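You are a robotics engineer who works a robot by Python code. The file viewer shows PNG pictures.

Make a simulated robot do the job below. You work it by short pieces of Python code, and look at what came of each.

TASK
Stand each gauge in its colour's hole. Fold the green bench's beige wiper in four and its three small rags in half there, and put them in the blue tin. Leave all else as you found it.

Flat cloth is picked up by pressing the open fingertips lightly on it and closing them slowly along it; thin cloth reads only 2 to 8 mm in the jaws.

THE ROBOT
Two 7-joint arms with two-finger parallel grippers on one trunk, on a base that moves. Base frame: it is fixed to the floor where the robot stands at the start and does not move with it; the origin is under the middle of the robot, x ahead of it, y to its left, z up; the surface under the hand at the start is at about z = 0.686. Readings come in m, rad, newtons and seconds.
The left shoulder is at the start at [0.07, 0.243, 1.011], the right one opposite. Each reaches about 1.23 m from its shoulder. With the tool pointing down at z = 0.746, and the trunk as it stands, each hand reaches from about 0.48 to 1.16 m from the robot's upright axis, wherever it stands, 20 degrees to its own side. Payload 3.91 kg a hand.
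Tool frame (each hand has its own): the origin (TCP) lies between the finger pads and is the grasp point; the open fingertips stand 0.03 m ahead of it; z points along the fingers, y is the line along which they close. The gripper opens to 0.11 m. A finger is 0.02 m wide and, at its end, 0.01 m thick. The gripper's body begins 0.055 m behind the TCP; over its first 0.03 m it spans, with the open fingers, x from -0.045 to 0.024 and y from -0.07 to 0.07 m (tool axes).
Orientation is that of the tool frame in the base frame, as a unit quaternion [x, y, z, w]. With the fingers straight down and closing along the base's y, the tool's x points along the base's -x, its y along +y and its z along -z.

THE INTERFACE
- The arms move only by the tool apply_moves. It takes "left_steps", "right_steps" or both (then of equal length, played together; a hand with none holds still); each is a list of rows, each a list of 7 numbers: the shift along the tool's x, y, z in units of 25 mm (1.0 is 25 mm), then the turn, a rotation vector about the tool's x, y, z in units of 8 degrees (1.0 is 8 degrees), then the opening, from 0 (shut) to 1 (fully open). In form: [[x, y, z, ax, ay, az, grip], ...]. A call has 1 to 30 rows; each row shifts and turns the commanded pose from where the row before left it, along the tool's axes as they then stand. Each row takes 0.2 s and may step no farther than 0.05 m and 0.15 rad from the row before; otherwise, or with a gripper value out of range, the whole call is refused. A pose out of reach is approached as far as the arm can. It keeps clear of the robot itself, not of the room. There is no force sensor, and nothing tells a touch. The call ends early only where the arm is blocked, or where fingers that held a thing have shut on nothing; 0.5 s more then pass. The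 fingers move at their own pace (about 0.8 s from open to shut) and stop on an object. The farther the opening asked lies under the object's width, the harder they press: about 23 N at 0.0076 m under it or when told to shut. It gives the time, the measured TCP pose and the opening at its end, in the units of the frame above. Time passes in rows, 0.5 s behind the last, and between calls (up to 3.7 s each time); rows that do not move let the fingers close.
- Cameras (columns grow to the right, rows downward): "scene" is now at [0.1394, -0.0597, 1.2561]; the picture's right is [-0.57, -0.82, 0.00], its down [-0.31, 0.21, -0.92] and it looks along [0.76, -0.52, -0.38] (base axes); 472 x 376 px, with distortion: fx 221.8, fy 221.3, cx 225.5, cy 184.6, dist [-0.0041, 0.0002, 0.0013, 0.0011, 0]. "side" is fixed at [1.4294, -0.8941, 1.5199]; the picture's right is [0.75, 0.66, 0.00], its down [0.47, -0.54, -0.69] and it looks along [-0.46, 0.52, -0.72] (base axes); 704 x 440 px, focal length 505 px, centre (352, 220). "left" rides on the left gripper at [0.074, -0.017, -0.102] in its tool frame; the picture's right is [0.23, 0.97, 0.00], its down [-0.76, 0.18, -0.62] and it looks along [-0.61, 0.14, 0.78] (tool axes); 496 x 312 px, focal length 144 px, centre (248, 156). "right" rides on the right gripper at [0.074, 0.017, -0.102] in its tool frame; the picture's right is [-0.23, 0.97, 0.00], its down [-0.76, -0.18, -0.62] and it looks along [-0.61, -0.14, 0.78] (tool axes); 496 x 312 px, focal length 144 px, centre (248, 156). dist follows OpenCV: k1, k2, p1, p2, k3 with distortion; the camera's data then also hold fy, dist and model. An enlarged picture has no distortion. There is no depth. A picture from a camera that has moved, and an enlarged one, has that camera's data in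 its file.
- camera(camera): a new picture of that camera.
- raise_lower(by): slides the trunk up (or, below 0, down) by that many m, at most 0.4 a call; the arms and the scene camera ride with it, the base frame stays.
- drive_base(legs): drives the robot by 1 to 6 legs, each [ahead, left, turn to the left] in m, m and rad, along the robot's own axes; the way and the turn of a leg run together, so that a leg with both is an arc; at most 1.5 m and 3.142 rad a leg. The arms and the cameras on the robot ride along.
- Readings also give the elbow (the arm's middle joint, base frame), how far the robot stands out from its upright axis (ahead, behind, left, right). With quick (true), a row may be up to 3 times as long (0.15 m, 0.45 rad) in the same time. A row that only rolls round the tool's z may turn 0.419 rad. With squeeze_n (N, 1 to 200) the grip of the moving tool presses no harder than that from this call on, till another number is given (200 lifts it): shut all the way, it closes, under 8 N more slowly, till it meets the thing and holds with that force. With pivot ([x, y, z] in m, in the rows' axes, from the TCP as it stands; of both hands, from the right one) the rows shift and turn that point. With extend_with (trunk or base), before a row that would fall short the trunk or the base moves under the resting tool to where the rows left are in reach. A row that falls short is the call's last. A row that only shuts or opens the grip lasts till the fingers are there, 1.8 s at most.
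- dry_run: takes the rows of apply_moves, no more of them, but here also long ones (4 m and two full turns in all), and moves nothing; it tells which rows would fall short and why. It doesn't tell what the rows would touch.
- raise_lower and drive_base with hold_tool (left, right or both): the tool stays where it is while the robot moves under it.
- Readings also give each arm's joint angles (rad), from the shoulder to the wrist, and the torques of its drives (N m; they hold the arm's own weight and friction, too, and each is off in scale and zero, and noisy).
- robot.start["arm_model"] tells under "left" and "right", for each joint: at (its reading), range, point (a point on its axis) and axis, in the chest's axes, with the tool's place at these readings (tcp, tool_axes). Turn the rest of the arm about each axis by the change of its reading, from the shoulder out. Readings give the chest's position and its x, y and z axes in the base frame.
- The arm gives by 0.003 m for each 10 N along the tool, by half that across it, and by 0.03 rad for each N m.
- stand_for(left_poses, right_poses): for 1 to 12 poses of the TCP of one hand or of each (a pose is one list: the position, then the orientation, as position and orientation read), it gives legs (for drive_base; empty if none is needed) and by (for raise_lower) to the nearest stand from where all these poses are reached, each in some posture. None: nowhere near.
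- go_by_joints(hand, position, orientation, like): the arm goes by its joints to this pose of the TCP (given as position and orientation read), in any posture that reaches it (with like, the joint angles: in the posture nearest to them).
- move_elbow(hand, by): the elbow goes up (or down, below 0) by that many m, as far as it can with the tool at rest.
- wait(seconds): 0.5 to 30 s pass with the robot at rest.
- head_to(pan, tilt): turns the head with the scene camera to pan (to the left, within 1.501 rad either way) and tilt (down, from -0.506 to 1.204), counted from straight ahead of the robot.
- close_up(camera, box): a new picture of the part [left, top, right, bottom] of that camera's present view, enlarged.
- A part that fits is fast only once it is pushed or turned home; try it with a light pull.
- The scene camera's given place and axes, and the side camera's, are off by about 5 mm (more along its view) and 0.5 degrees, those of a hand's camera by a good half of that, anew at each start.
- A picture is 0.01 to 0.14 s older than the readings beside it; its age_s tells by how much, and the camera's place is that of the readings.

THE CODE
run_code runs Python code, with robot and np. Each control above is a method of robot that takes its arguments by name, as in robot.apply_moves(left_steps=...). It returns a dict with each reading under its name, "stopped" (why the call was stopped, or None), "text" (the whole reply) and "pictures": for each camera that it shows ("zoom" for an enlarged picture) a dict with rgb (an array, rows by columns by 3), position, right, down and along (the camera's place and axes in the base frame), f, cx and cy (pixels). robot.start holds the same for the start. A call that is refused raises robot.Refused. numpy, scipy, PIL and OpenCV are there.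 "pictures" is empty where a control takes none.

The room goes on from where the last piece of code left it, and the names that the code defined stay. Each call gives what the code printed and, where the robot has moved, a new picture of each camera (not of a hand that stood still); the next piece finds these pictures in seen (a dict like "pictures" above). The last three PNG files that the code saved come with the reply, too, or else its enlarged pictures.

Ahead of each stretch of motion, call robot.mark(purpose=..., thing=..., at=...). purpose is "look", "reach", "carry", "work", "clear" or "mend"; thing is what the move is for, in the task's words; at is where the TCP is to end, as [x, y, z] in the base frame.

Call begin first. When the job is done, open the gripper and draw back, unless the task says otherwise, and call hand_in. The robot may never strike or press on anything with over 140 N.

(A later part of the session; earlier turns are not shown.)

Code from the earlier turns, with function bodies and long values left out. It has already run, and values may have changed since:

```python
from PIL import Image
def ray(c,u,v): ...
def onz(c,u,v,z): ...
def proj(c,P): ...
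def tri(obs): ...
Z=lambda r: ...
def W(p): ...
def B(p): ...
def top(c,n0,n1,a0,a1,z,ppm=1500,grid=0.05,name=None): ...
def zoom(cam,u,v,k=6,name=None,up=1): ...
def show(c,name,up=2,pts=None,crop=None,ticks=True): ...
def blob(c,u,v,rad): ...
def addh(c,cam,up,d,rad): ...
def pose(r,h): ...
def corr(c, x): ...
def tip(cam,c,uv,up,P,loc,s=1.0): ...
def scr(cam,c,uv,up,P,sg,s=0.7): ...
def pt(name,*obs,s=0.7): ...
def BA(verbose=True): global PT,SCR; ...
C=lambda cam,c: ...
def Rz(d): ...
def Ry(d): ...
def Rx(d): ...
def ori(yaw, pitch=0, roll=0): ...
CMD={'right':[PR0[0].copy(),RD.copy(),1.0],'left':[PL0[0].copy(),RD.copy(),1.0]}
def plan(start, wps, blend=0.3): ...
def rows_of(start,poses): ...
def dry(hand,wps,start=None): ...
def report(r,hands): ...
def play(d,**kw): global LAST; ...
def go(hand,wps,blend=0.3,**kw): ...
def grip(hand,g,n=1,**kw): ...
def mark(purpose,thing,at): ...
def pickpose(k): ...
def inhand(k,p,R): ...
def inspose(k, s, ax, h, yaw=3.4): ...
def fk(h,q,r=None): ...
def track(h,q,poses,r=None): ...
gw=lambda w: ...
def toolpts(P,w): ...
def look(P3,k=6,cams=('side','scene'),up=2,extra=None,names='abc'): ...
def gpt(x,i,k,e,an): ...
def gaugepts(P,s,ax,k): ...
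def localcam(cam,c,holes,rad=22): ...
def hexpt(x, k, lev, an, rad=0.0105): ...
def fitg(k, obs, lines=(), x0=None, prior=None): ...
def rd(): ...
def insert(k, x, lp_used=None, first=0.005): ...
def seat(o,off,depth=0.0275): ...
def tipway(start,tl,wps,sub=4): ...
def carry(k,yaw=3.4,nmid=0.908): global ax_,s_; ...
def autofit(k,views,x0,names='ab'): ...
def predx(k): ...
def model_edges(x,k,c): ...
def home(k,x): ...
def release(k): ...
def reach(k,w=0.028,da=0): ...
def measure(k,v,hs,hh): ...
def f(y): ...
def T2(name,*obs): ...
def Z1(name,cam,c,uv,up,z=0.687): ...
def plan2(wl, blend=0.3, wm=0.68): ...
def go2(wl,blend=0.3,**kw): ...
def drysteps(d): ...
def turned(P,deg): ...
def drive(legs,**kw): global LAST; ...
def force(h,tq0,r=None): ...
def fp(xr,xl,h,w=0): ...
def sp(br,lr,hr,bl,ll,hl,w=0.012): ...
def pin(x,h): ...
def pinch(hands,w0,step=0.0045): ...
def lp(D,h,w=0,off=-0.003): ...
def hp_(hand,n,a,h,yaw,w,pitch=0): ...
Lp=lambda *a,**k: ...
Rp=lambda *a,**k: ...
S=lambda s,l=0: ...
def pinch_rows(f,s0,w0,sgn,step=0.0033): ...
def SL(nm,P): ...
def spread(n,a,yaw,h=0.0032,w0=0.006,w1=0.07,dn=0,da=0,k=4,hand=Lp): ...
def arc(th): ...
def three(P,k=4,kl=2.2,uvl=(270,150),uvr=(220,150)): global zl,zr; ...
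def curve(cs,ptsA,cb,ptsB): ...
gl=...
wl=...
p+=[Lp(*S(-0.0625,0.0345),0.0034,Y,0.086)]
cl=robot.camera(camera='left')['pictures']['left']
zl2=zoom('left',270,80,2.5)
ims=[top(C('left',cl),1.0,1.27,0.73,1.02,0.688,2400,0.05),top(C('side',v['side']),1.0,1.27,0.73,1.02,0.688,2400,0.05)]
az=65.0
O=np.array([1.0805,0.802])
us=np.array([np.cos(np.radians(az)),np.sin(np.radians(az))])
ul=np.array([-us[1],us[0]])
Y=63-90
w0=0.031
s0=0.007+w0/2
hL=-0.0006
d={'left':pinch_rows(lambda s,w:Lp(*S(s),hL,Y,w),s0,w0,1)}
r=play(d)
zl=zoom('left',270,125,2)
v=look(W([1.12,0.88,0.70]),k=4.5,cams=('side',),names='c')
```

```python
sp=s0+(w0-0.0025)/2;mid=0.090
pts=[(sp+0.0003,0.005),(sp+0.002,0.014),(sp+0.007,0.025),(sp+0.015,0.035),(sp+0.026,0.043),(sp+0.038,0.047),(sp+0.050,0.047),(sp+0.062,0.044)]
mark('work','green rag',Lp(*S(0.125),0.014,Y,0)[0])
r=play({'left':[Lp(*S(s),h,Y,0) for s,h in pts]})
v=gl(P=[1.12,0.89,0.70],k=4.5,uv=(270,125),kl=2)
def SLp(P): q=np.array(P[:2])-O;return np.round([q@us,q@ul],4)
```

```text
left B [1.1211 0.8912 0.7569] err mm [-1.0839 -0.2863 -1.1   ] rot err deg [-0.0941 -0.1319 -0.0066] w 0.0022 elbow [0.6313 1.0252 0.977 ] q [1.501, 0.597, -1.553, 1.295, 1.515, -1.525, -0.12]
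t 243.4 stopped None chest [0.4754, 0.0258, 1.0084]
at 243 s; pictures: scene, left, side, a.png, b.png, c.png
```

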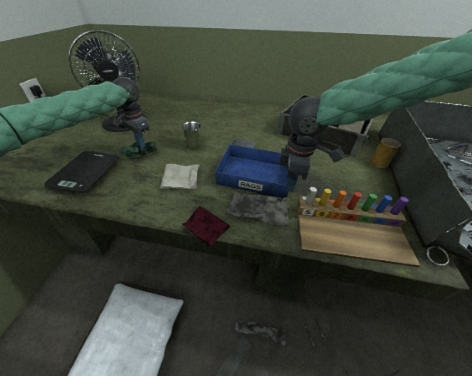

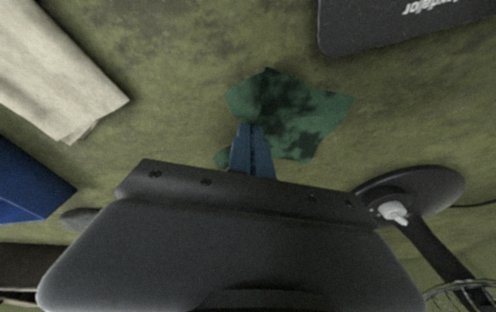

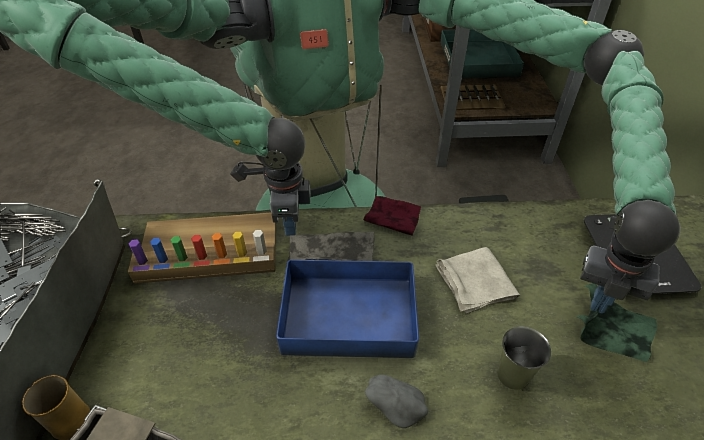

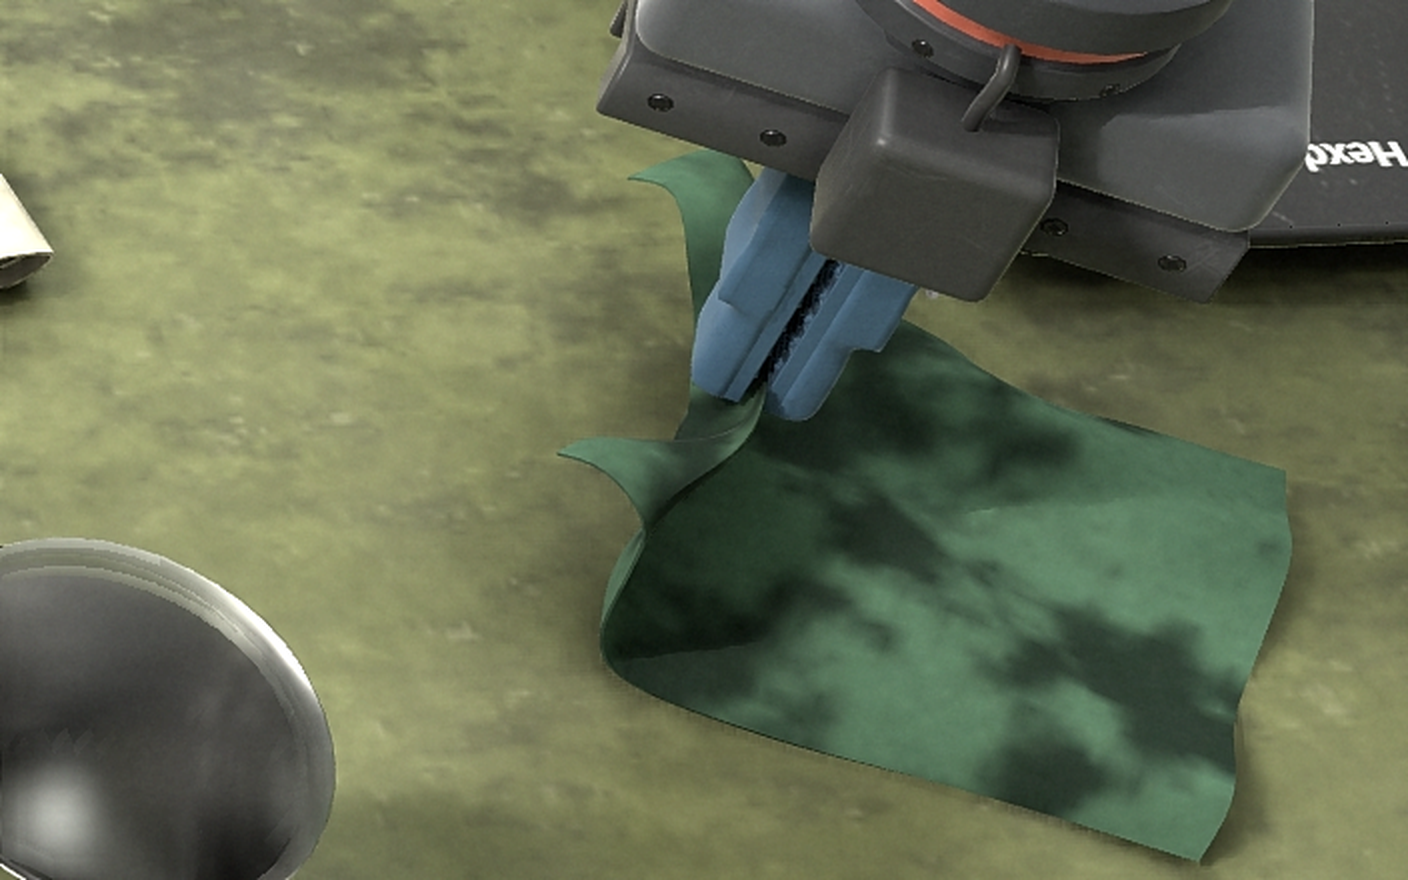

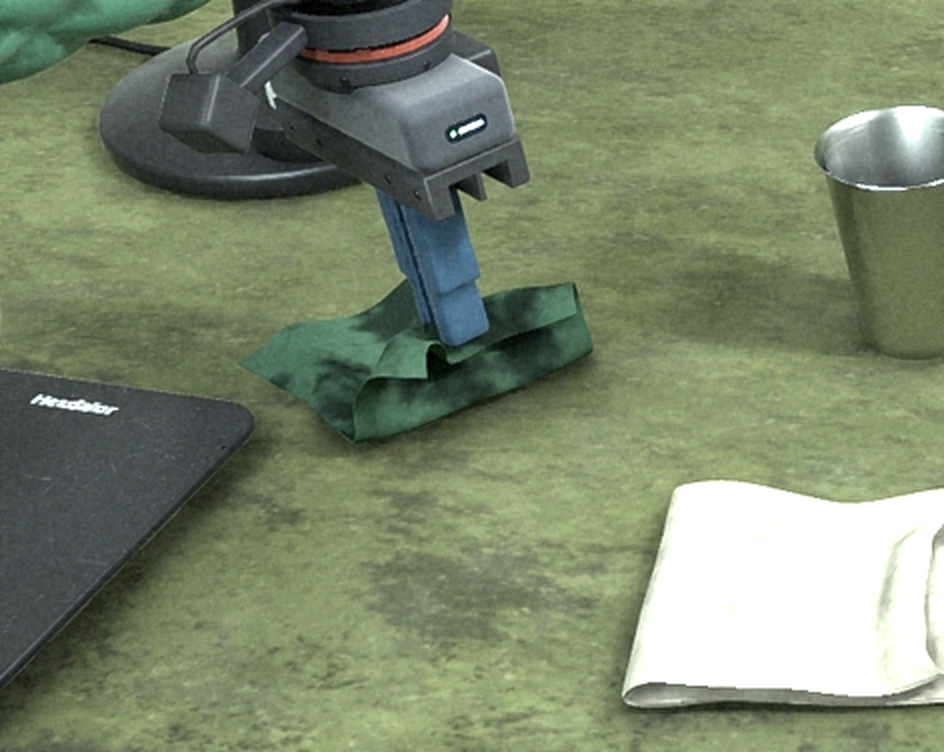

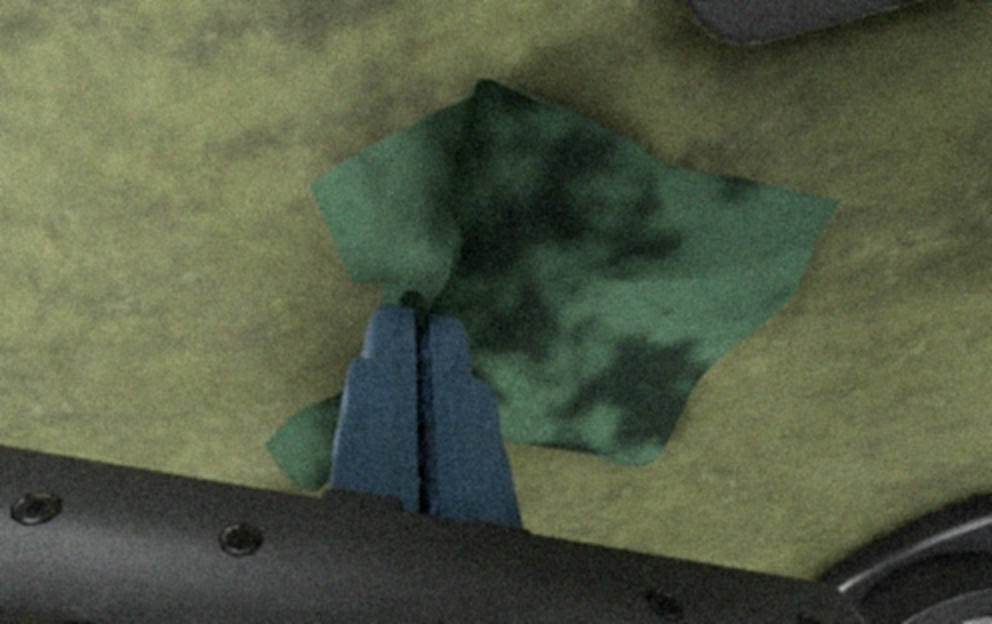

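```python
fl=T2('farL',('side',v['side'],(1286,472),2),('scene',v['scene'],(241,363),2));print(SLp(fl))
fr=Z1('farR','side',v['side'],(1201,862),2,0.689);print(SLp(fr))
bl=T2('bendL',('left',zl,(484,81),2),('scene',v['scene'],(355,441),2));print(SLp(bl))
br=T2('bendR',('side',v['side'],(606,660),2),('scene',v['scene'],(593,350),2));print(SLp(br))
t=T2('tipR',('side',v['side'],(557,453),2),('left',zl,(266,443),2));print(SLp(t))
t=T2('tipL',('side',v['side'],(627,179),2),('left',zl,(311,188),2));print(SLp(t))
print(SLp(B(CMD['left'][0])))
```

```text
farL [1.1261 1.0181 0.6865] 1.3
[0.2151 0.05  ]
farR [1.2155 0.9583 0.689 ]
[ 0.1987 -0.0563]
bendL [1.0708 0.9228 0.6941] 0.4
[0.1054 0.0598]
bendR [1.1664 0.8539 0.6915] 0.5
[ 0.0833 -0.056 ]
tipR [1.1402 0.8428 0.7284] 1.1
[ 0.0621 -0.0368]
tipL [1.075  0.8805 0.7314] 1.2
[0.0689 0.0382]
[ 0.0988 -0.    ]
at 243 s; pictures: none, as the robot has not moved
```

```python
pts=[(0.100,0.052),(0.102,0.060),(0.106,0.066),(0.112,0.069),(0.120,0.069)]
r=play({'left':[Lp(*S(s),h,Y,0) for s,h in pts]})
v=gl(P=[1.13,0.91,0.70],k=4.5,uv=(270,125),kl=2)
```

```text
left B [1.131  0.9096 0.7817] err mm [-0.2021 -1.127  -1.3   ] rot err deg [-0.113  -0.0189 -0.0066] w 0.0022 elbow [0.6349 1.0231 0.99  ] q [1.525, 0.59, -1.546, 1.246, 1.531, -1.548, -0.164]
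t 244.8 stopped None chest [0.4756, 0.0258, 1.0098]
at 245 s; pictures: scene, left, side, a.png, b.png, c.png
```

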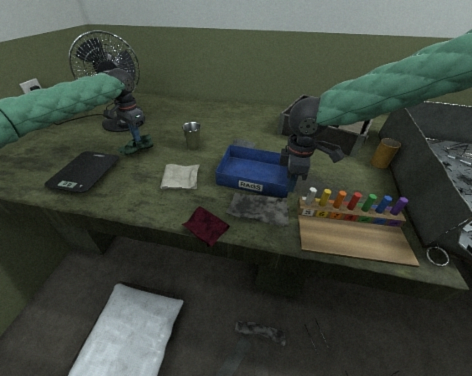

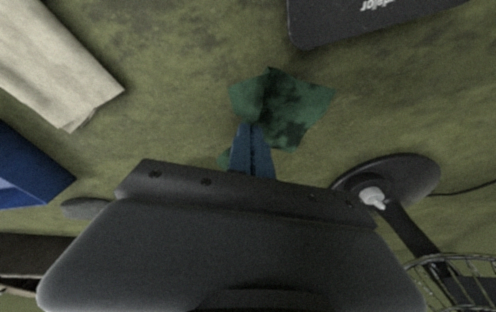

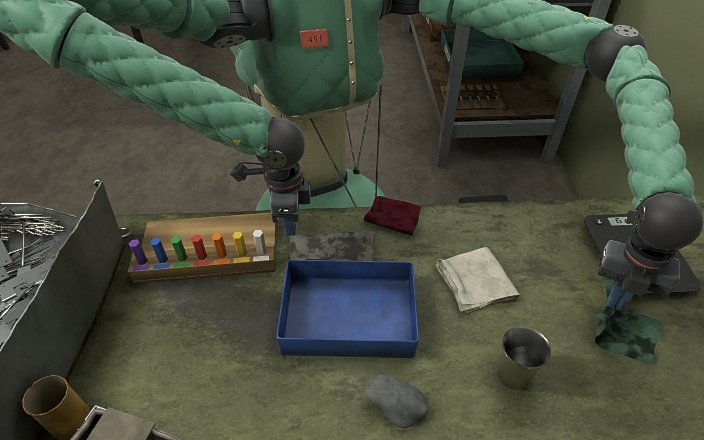

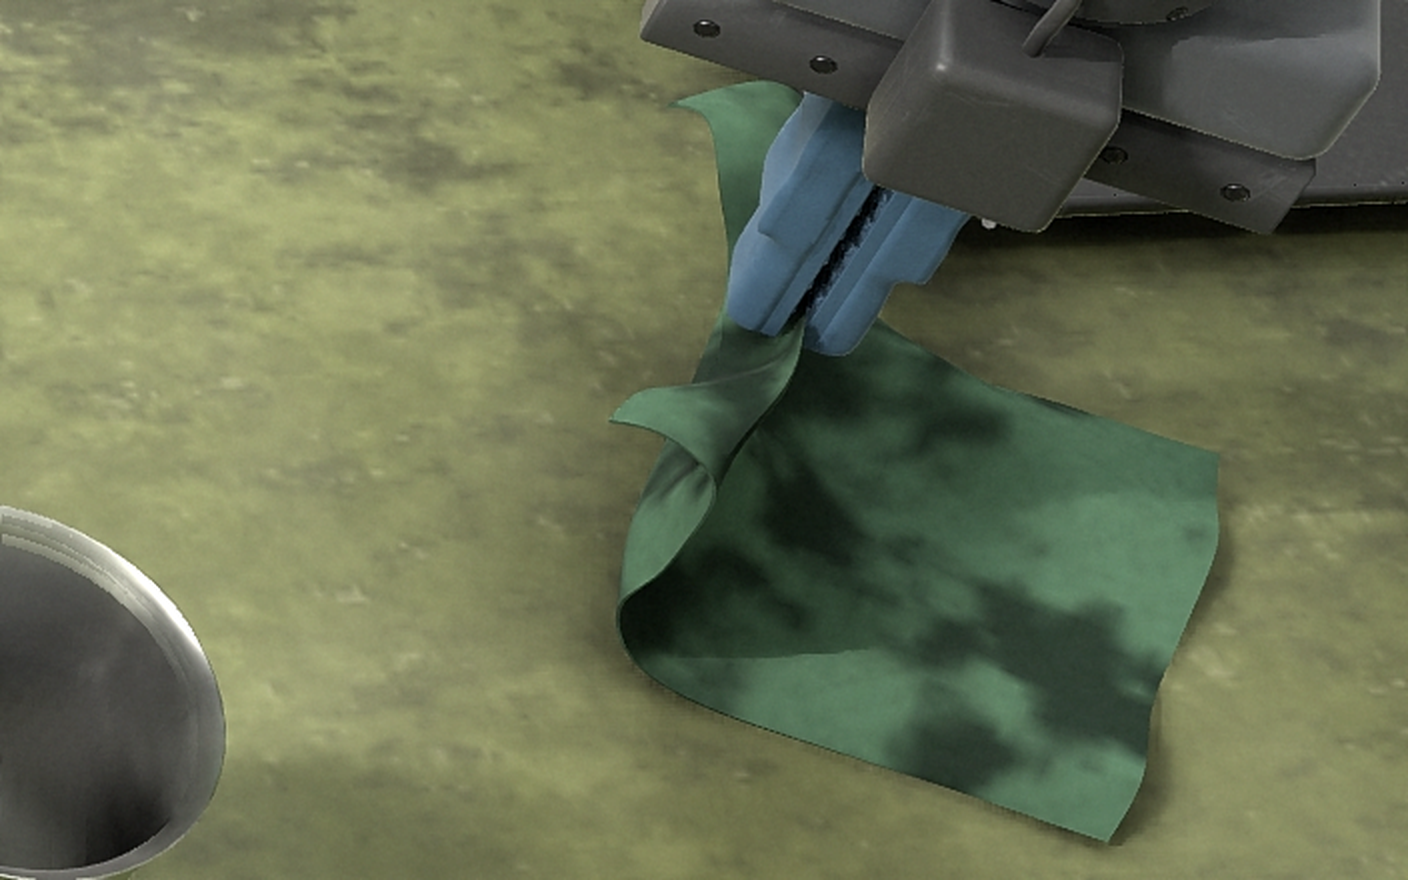

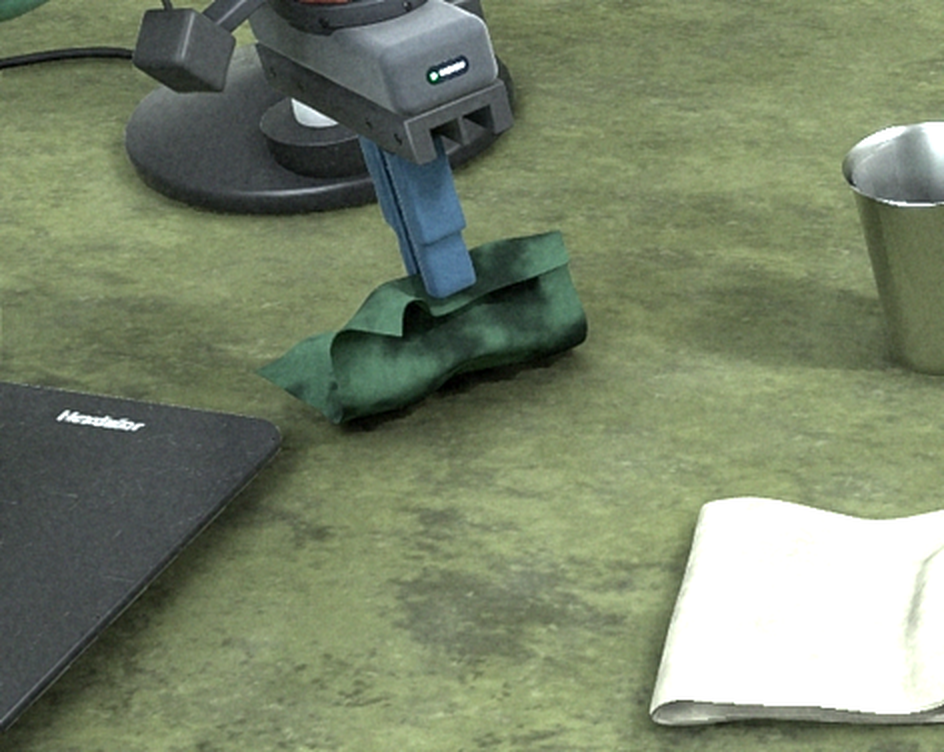

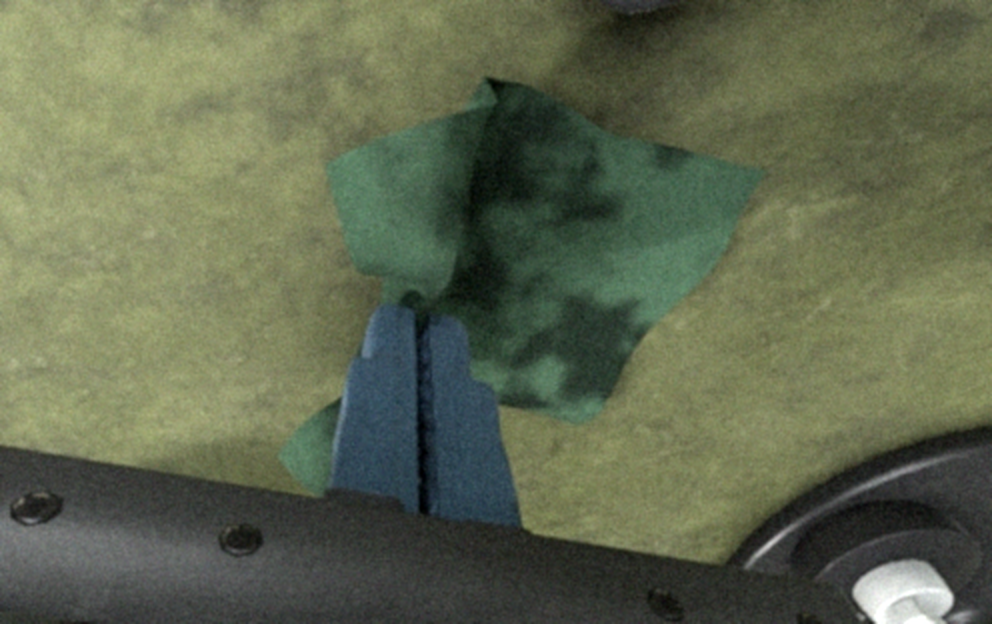

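```python
fl=T2('farL',('side',v['side'],(1219,455),2),('scene',v['scene'],(255,372),2));print(SLp(fl))
fr=Z1('farR','side',v['side'],(1110,843),2,0.689);print(SLp(fr))
bl=T2('bendL',('left',zl,(488,78),2),('scene',v['scene'],(337,420),2));print(SLp(bl))
br=T2('bendR',('side',v['side'],(620,635),2),('scene',v['scene'],(588,333),2));print(SLp(br))
t=T2('tipR',('side',v['side'],(609,420),2),('left',zl,(280,455),2));print(SLp(t))
t=T2('tipL',('side',v['side'],(671,104),2),('left',zl,(328,166),2));print(SLp(t))
# right edge profile, assuming l=-0.055
def onl(cam,c,uv,l,up=2):
    Cc=C(cam,c);P0=B(Cc['position']);P1=B(onz(Cc,uv[0]/up,uv[1]/up,0.69));d=P1-P0
    t=(l-(P0[:2]-O)@ul)/(d[:2]@ul);P=P0+t*d;return np.round([(P[:2]-O)@us,P[2]-0.686],4)
for uv in [(1110,843),(900,770),(750,720),(670,690),(630,655),(618,620),(628,595),(660,570),(700,525),(716,485),(700,452),(660,430),(609,420)]: print(uv,onl('side',v['side'],uv,-0.055))
```

```text
farL [1.1307 1.0274 0.686 ] 0.8
[0.2255 0.0497]
farR [1.2199 0.9612 0.689 ]
[ 0.2032 -0.0591]
bendL [1.0808 0.9449 0.705 ] 1.8
[0.1296 0.0601]
bendR [1.1761 0.8731 0.7014] 0.6
[ 0.1048 -0.0566]
tipR [1.1567 0.8624 0.7513] 1.1
[ 0.087  -0.0435]
tipL [1.0821 0.9035 0.7541] 0.9
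[0.0926 0.0414]
(1110, 843) [ 0.2054 -0.0025]
(900, 770) [ 0.165  -0.0008]
(750, 720) [ 0.1359 -0.0002]
(670, 690) [0.1198 0.0012]
(630, 655) [0.1095 0.0085]
(618, 620) [0.1038 0.0186]
(628, 595) [0.1028 0.0276]
(660, 570) [0.1052 0.0387]
(700, 525) [0.1068 0.0565]
(716, 485) [0.1052 0.07  ]
(700, 452) [0.0994 0.0784]
(660, 430) [0.091  0.0812]
(609, 420) [0.082  0.0796]
at 245 s; pictures: none, as the robot has not moved
```

```python
pts=[(0.128,0.075),(0.138,0.079),(0.149,0.078),(0.159,0.071),(0.167,0.060),(0.172,0.048)]
r=play({'left':[Lp(*S(s),h,Y,0) for s,h in pts]})
v=gl(P=[1.15,0.94,0.70],k=4.5,uv=(270,125),kl=2)
```

```text
left B [1.1528 0.9574 0.7606] err mm [-0.3811 -0.4912 -1.4   ] rot err deg [-0.0941 -0.1319 -0.0066] w 0.0022 elbow [0.6464 1.012  0.981 ] q [1.506, 0.56, -1.552, 1.096, 1.525, -1.524, -0.283]
t 246.8 stopped None chest [0.4756, 0.0257, 1.0108]
at 247 s; pictures: scene, left, side, a.png, b.png, c.png
```

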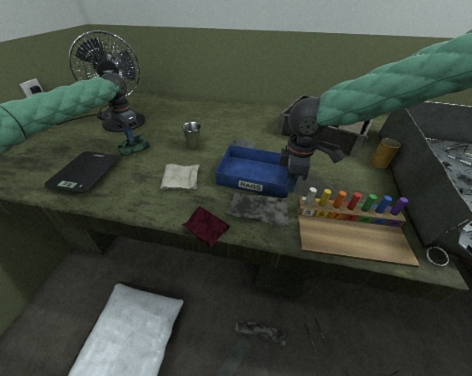

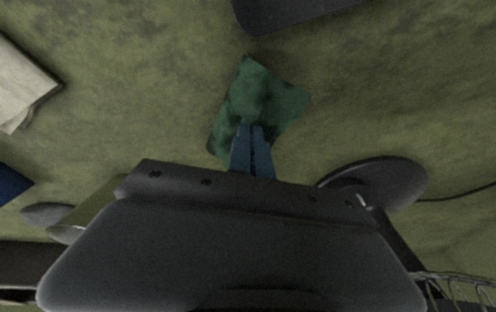

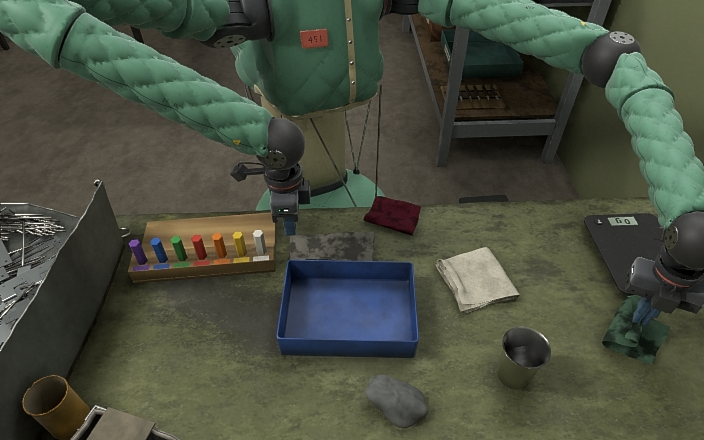

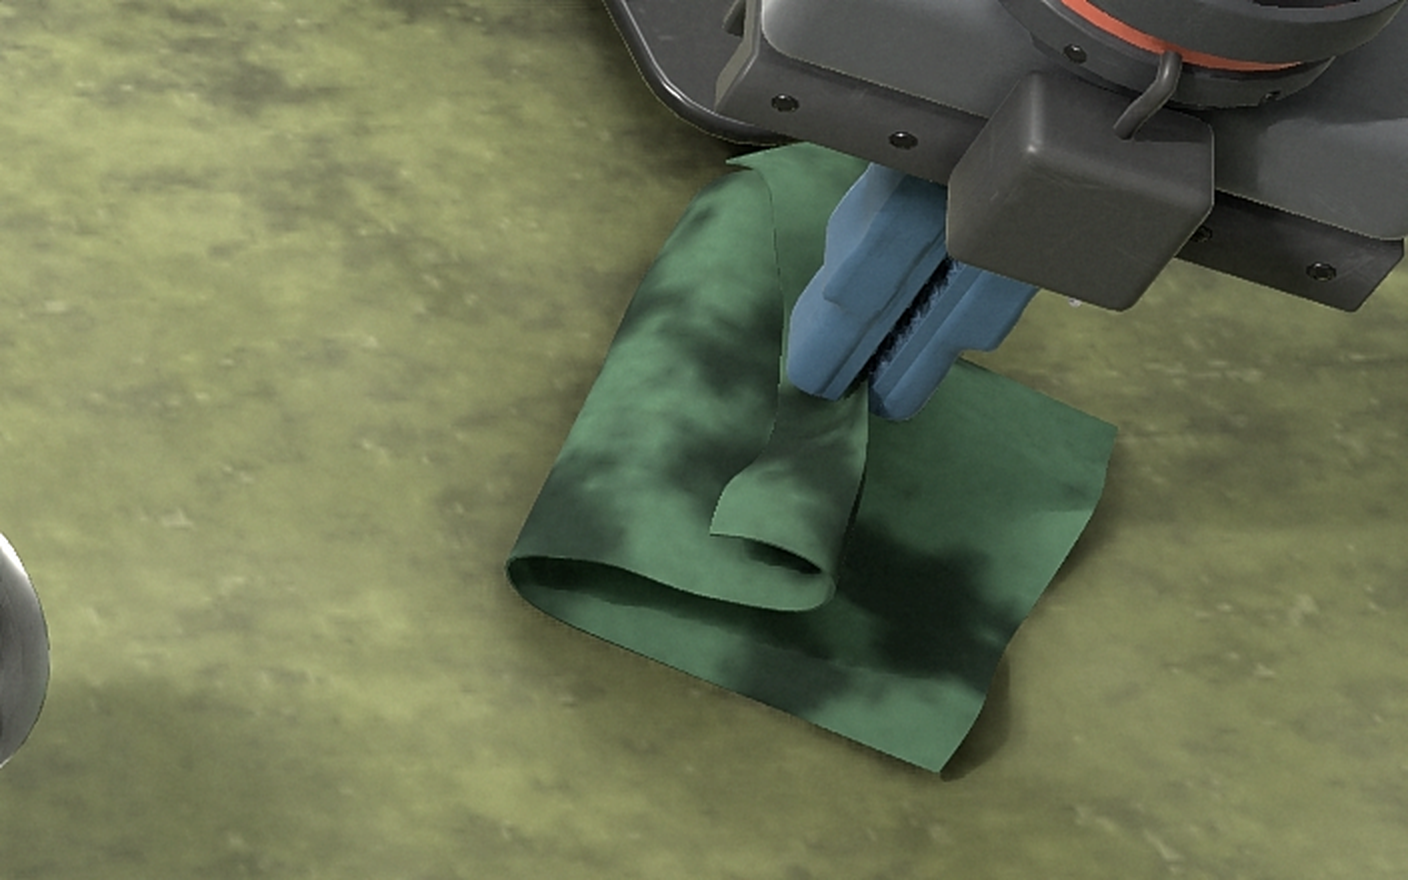

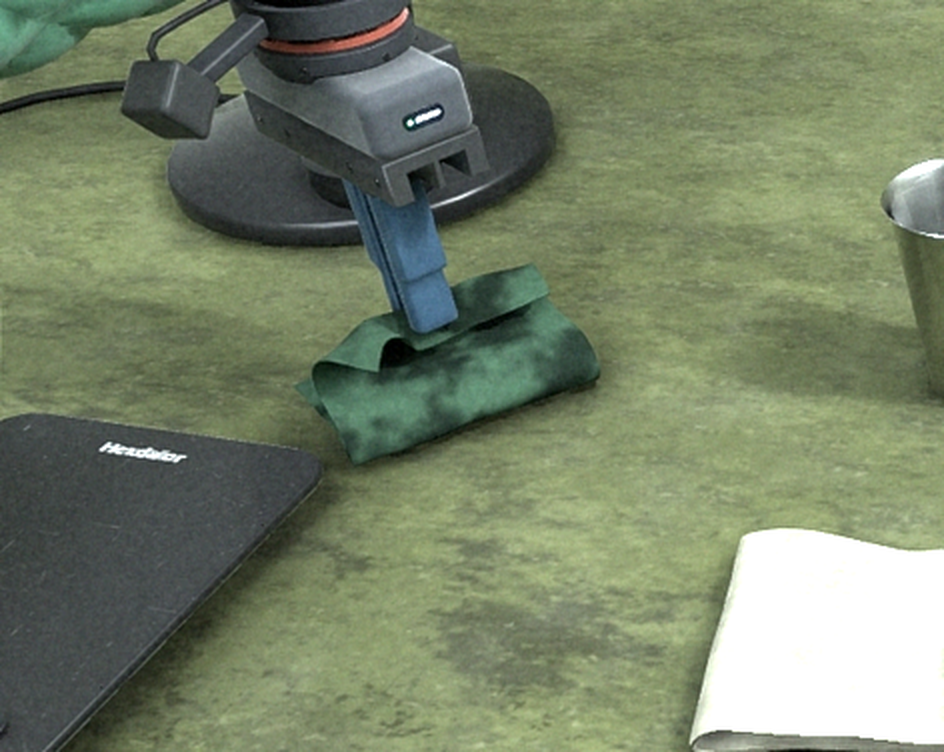

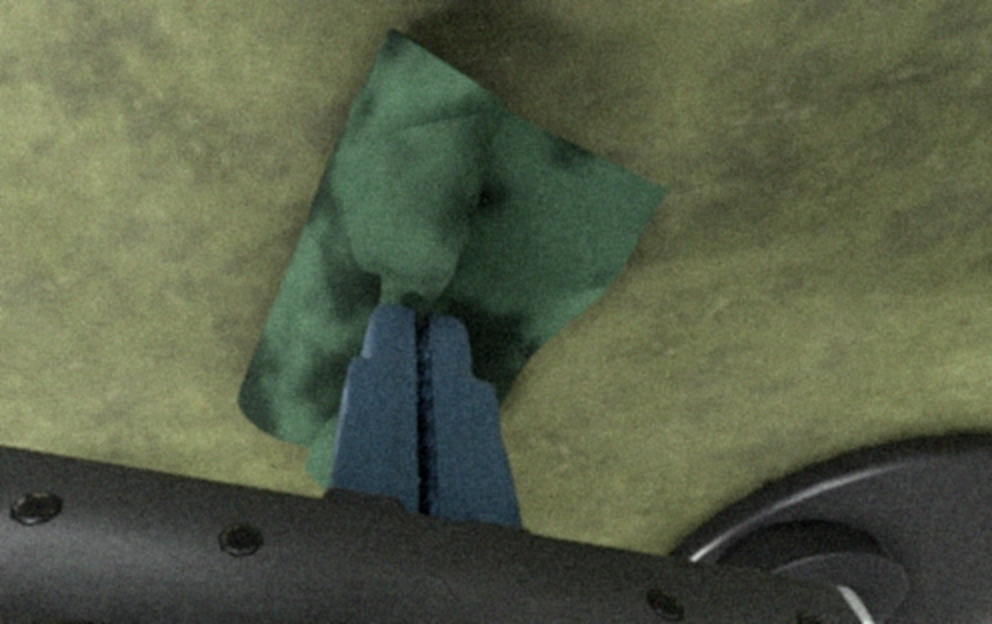

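```python
fl=T2('farL',('side',v['side'],(1117,429),2),('scene',v['scene'],(293,388),2));print(SLp(fl))
fr=Z1('farR','side',v['side'],(941,773),2,0.688);print(SLp(fr))
bl=T2('bendL',('left',zl,(391,30),2),('scene',v['scene'],(355,463),2));print(SLp(bl))
br=T2('bendR',('side',v['side'],(507,570),2),('scene',v['scene'],(600,370),2));print(SLp(br))
t=T2('tipR',('side',v['side'],(710,533),2),('scene',v['scene'],(548,293),2));print(SLp(t))
t=T2('tipL',('side',v['side'],(726,161),2),('scene',v['scene'],(379,372),2));print(SLp(t))
pr=np.array([onl('side',v['side'],uv,-0.058) for uv in [(941,773),(750,700),(600,640),(530,606),(507,570),(530,556),(600,565),(680,592),(780,611),(820,605),(834,585),(815,555),(760,540),(710,533)]])
print(pr,np.cumsum(np.linalg.norm(np.diff(pr,axis=0),axis=1)))
```

```text
farL [1.1434 1.0373 0.6858] 0.6
[0.2399 0.0424]
farR [1.2207 0.9624 0.688 ]
[ 0.2047 -0.0593]
bendL [1.0879 0.9688 0.6897] 0.6
[0.1543 0.0638]
bendR [1.1762 0.8884 0.6964] 0.0
[ 0.1187 -0.0502]
tipR [1.1879 0.9132 0.7287] 0.1
[ 0.1462 -0.0503]
tipL [1.1029 0.9512 0.7324] 0.5
[0.1447 0.0427]
[[0.2053 0.0003]
 [0.168  0.004 ]
 [0.138  0.0078]
 [0.1233 0.0115]
 [0.1157 0.0208]
 [0.1178 0.0276]
 [0.1297 0.0317]
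 [0.1449 0.0312]
 [0.1621 0.0352]
 [0.1673 0.0409]
 [0.167  0.0483]
 [0.1608 0.0556]
 [0.151  0.0549]
 [0.1428 0.0523]] [0.0375 0.0677 0.0829 0.0949 0.102  0.1146 0.1298 0.1475 0.1552 0.1626 0.1722 0.182  0.1906]
at 247 s; pictures: none, as the robot has not moved
```

```python
pts=[(0.176,0,0.042,-4),(0.180,-0.001,0.034,-9),(0.183,-0.001,0.026,-13),(0.185,-0.0015,0.017,-15)]
r=play({'left':[Lp(*S(s,l),h,Y+dy,0) for s,l,h,dy in pts]})
Y2=Y-15
mark('clear','green rag',Lp(*S(0.175,0),0.06,Y2,0.03)[0])
r=play({'left':[Lp(*S(0.186,-0.0015),0.0172,Y2,0.015),Lp(*S(0.187,-0.002),0.018,Y2,0.03),Lp(*S(0.187,-0.002),0.028,Y2,0.03),Lp(*S(0.184,-0.001),0.048,Y2,0.03),Lp(*S(0.175,0),0.062,Y2,0.03)]})
v=gl(P=[1.15,0.96,0.70],k=5,uv=(255,115),kl=2.2)
```

```text
left B [1.1595 0.9685 0.729 ] err mm [-0.568  -0.5611 -2.    ] rot err deg [-0.1065 -0.233   0.2688] w 0.0022 elbow [0.6522 1.005  0.965 ] q [1.471, 0.543, -1.546, 1.044, 1.506, -1.492, -0.576]
t 247.9 stopped None chest [0.4758, 0.0258, 1.0112]
left B [1.1538 0.9596 0.7746] err mm [-0.6267 -0.9999 -1.4   ] rot err deg [ 0.004  -0.1145  0.2688] w 0.0301 elbow [0.6464 1.012  0.988 ] q [1.525, 0.56, -1.553, 1.094, 1.534, -1.536, -0.545]
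t 249.4 stopped None chest [0.4755, 0.0258, 1.009]
at 250 s; pictures: scene, left, side, a.png, b.png, c.png
```

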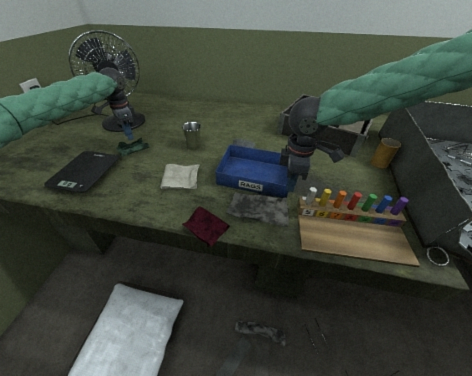

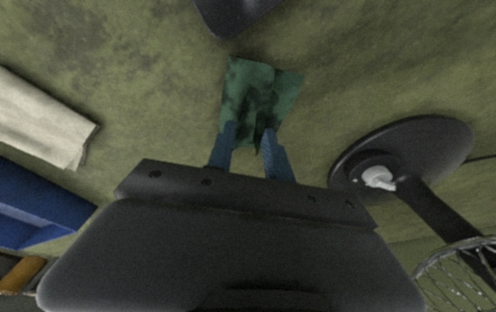

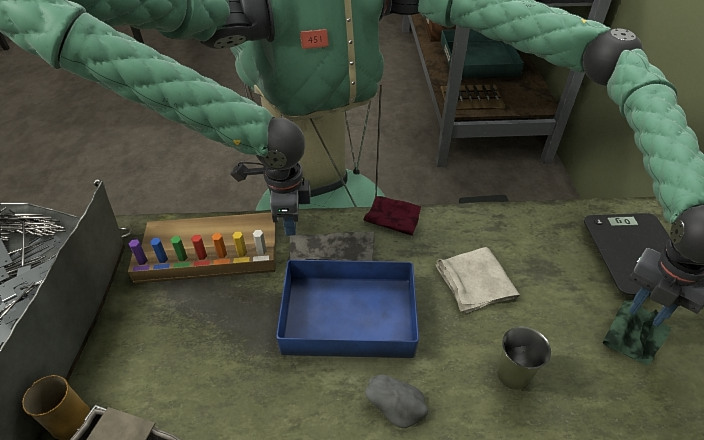

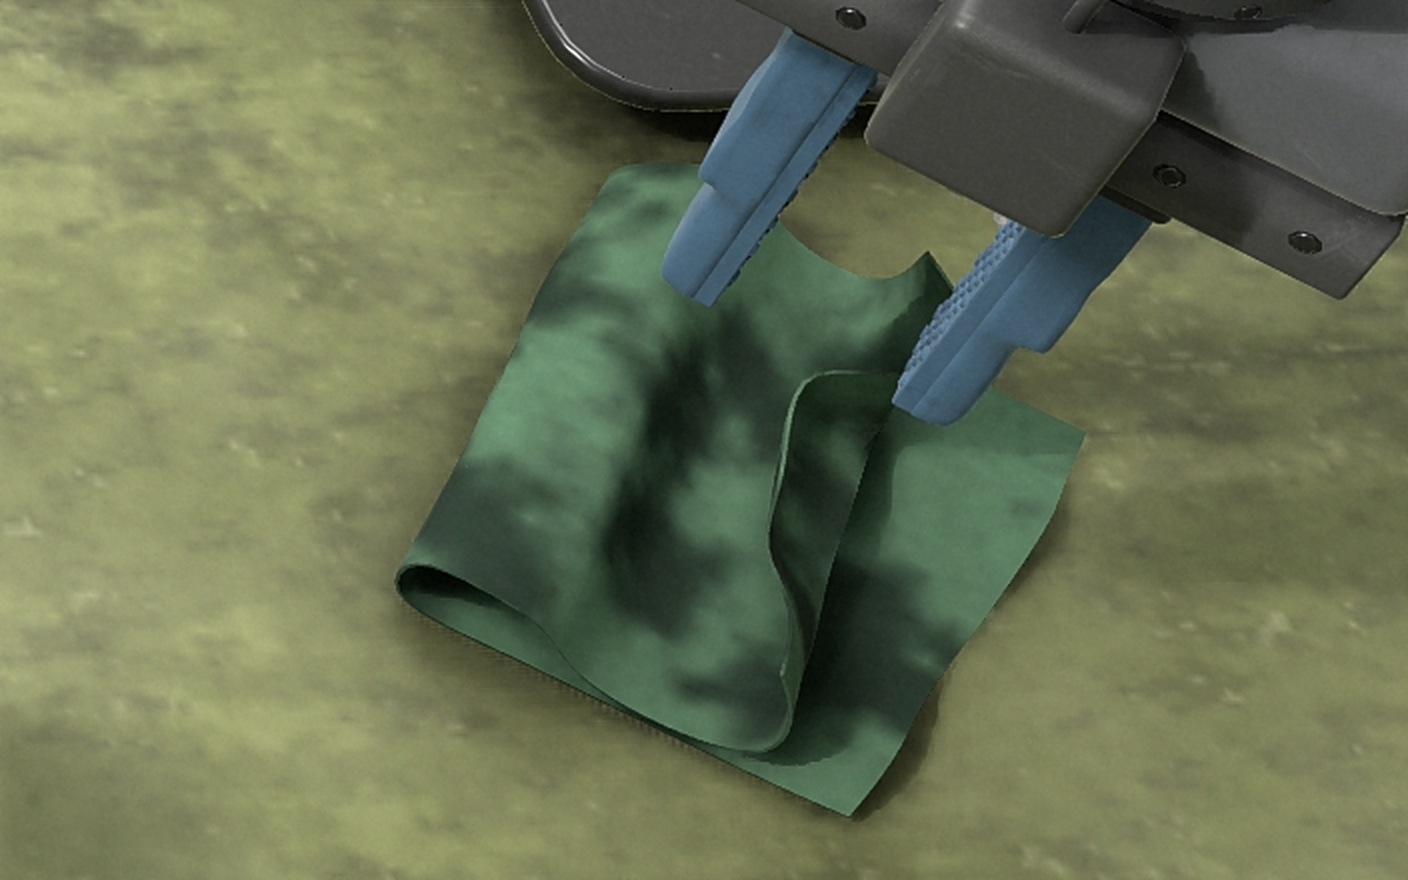

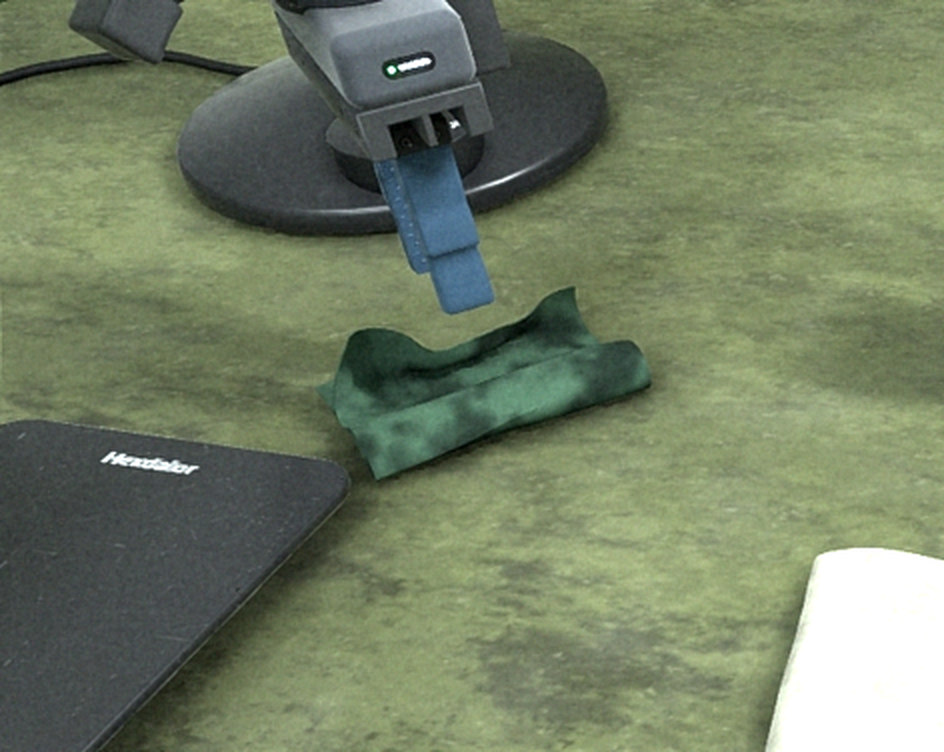

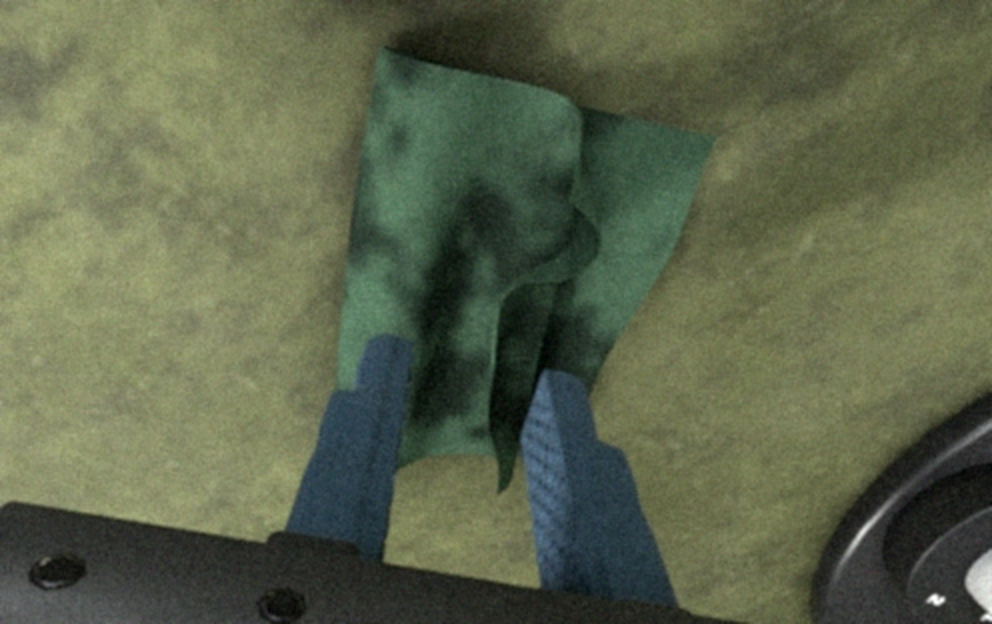

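```python
fl=T2('farL',('side',v['side'],(1086,434),2),('left',zl,(717,137),2))
fr=Z1('farR','side',v['side'],(850,817),2,0.688)
bl=T2('bendL',('left',zl,(384,47),2),('scene',v['scene'],(378,478),2))
br=T2('bendR',('side',v['side'],(396,585),2),('scene',v['scene'],(651,378),2))
tr=T2('tipR',('side',v['side'],(782,672),2),('scene',v['scene'],(575,287),2))
O=(bl[:2]+br[:2])/2;dd=(fl[:2]+fr[:2])/2-O;az=np.degrees(np.arctan2(dd[1],dd[0]));us=dd/np.linalg.norm(dd);ul=np.array([-us[1],us[0]]);print(O,az)
for nm,P in dict(fl=fl,fr=fr,bl=bl,br=br,tr=tr).items(): print(nm,SLp(P),P[2]-0.686)
def curve2(cs,ptsA,cb,ptsB):
    A=C(*cs);Bc=C(*cb);ptsB=np.array(ptsB,float)/2
    tB=np.linspace(0,len(ptsB)-1,400);dense=np.stack([np.interp(tB,range(len(ptsB)),ptsB[:,j]) for j in (0,1)],1)
    for u in ptsA:
        best=None
        for z in np.arange(0.686,0.75,0.0005):
            P=onz(A,u[0]/2,u[1]/2,z);e=np.linalg.norm(dense-proj(Bc,P),axis=1).min()
            if best is None or e<best[0]: best=(e,P)
        print(u,SLp(B(best[1])),round(B(best[1])[2]-0.686,4),round(best[0],1))
curve2(('scene',v['scene']),[(350,335),(372,328),(400,333),(430,351),(470,341),(520,322),(550,296)],('side',v['side']),[(782,672),(787,620),(770,545),(780,470),(793,400),(820,373),(900,373),(950,300),(930,252)])
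```

```text
farL [1.1454 1.0402 0.687 ] 0.3
farR [1.2218 0.9578 0.688 ]
bendL [1.0874 0.9731 0.6872] 0.7
bendR [1.1744 0.8916 0.6932] 0.2
tipR [1.2069 0.9403 0.7138] 0.8
[1.1309 0.9323] 51.68033726294692
fl [0.0936 0.0555] 0.0010447256038945696
fr [ 0.0763 -0.0555] 0.0019999999999998908
bl [0.005  0.0594] 0.0012119848480811601
br [-0.005  -0.0594] 0.007216251470405388
tr [ 0.0534 -0.0546] 0.027836516939225286
(350, 335) [0.0553 0.0404] 0.0385 0.4
(372, 328) [0.0568 0.0308] 0.0375 0.8
(400, 333) [0.0554 0.0211] 0.032 0.7
(430, 351) [0.0431 0.0145] 0.0265 0.6
(470, 341) [ 0.0428 -0.0025] 0.025 0.3
(520, 322) [ 0.0477 -0.0264] 0.023 0.5
(550, 296) [ 0.0523 -0.0433] 0.0275 0.4
at 250 s; pictures: none, as the robot has not moved
```

```python
Yb=47;w=0.05
mark('work','green rag',Lp(*S(0.073,0),0.003,Yb,w)[0])
wl=[({'left':Lp(*S(0.026,0),0.055,Yb-25,0.045)},0.1),({'left':Lp(*S(0.024,0),0.021,Yb,w)},0.1),({'left':Lp(*S(0.040,0),0.018,Yb,w)},0.05),({'left':Lp(*S(0.058,0),0.016,Yb,w)},0.05),
    ({'left':Lp(*S(0.071,0),0.009,Yb,w)},0.04),({'left':Lp(*S(0.073,0),0.0032,Yb,w)},0.03)]
d=plan2(wl,0.15)
r=drysteps(d)
if 'every row' in r['text']:
    r=play(d)
    v=gl(P=[1.15,0.96,0.70],k=5,uv=(250,100),kl=2)
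```

```text
every row is in reach
left B [1.1756 0.9888 0.7192] err mm [-0.5519 -0.8254  2.    ] rot err deg [ 0.      0.     -0.0833] w 0.0491 elbow [0.6687 0.989  0.958 ] q [1.461, 0.501, -1.536, 0.927, 1.501, -1.491, 0.899]
t 253.8 stopped None chest [0.4751, 0.0257, 1.0101]
at 254 s; pictures: scene, left, side, a.png, b.png, c.png
```

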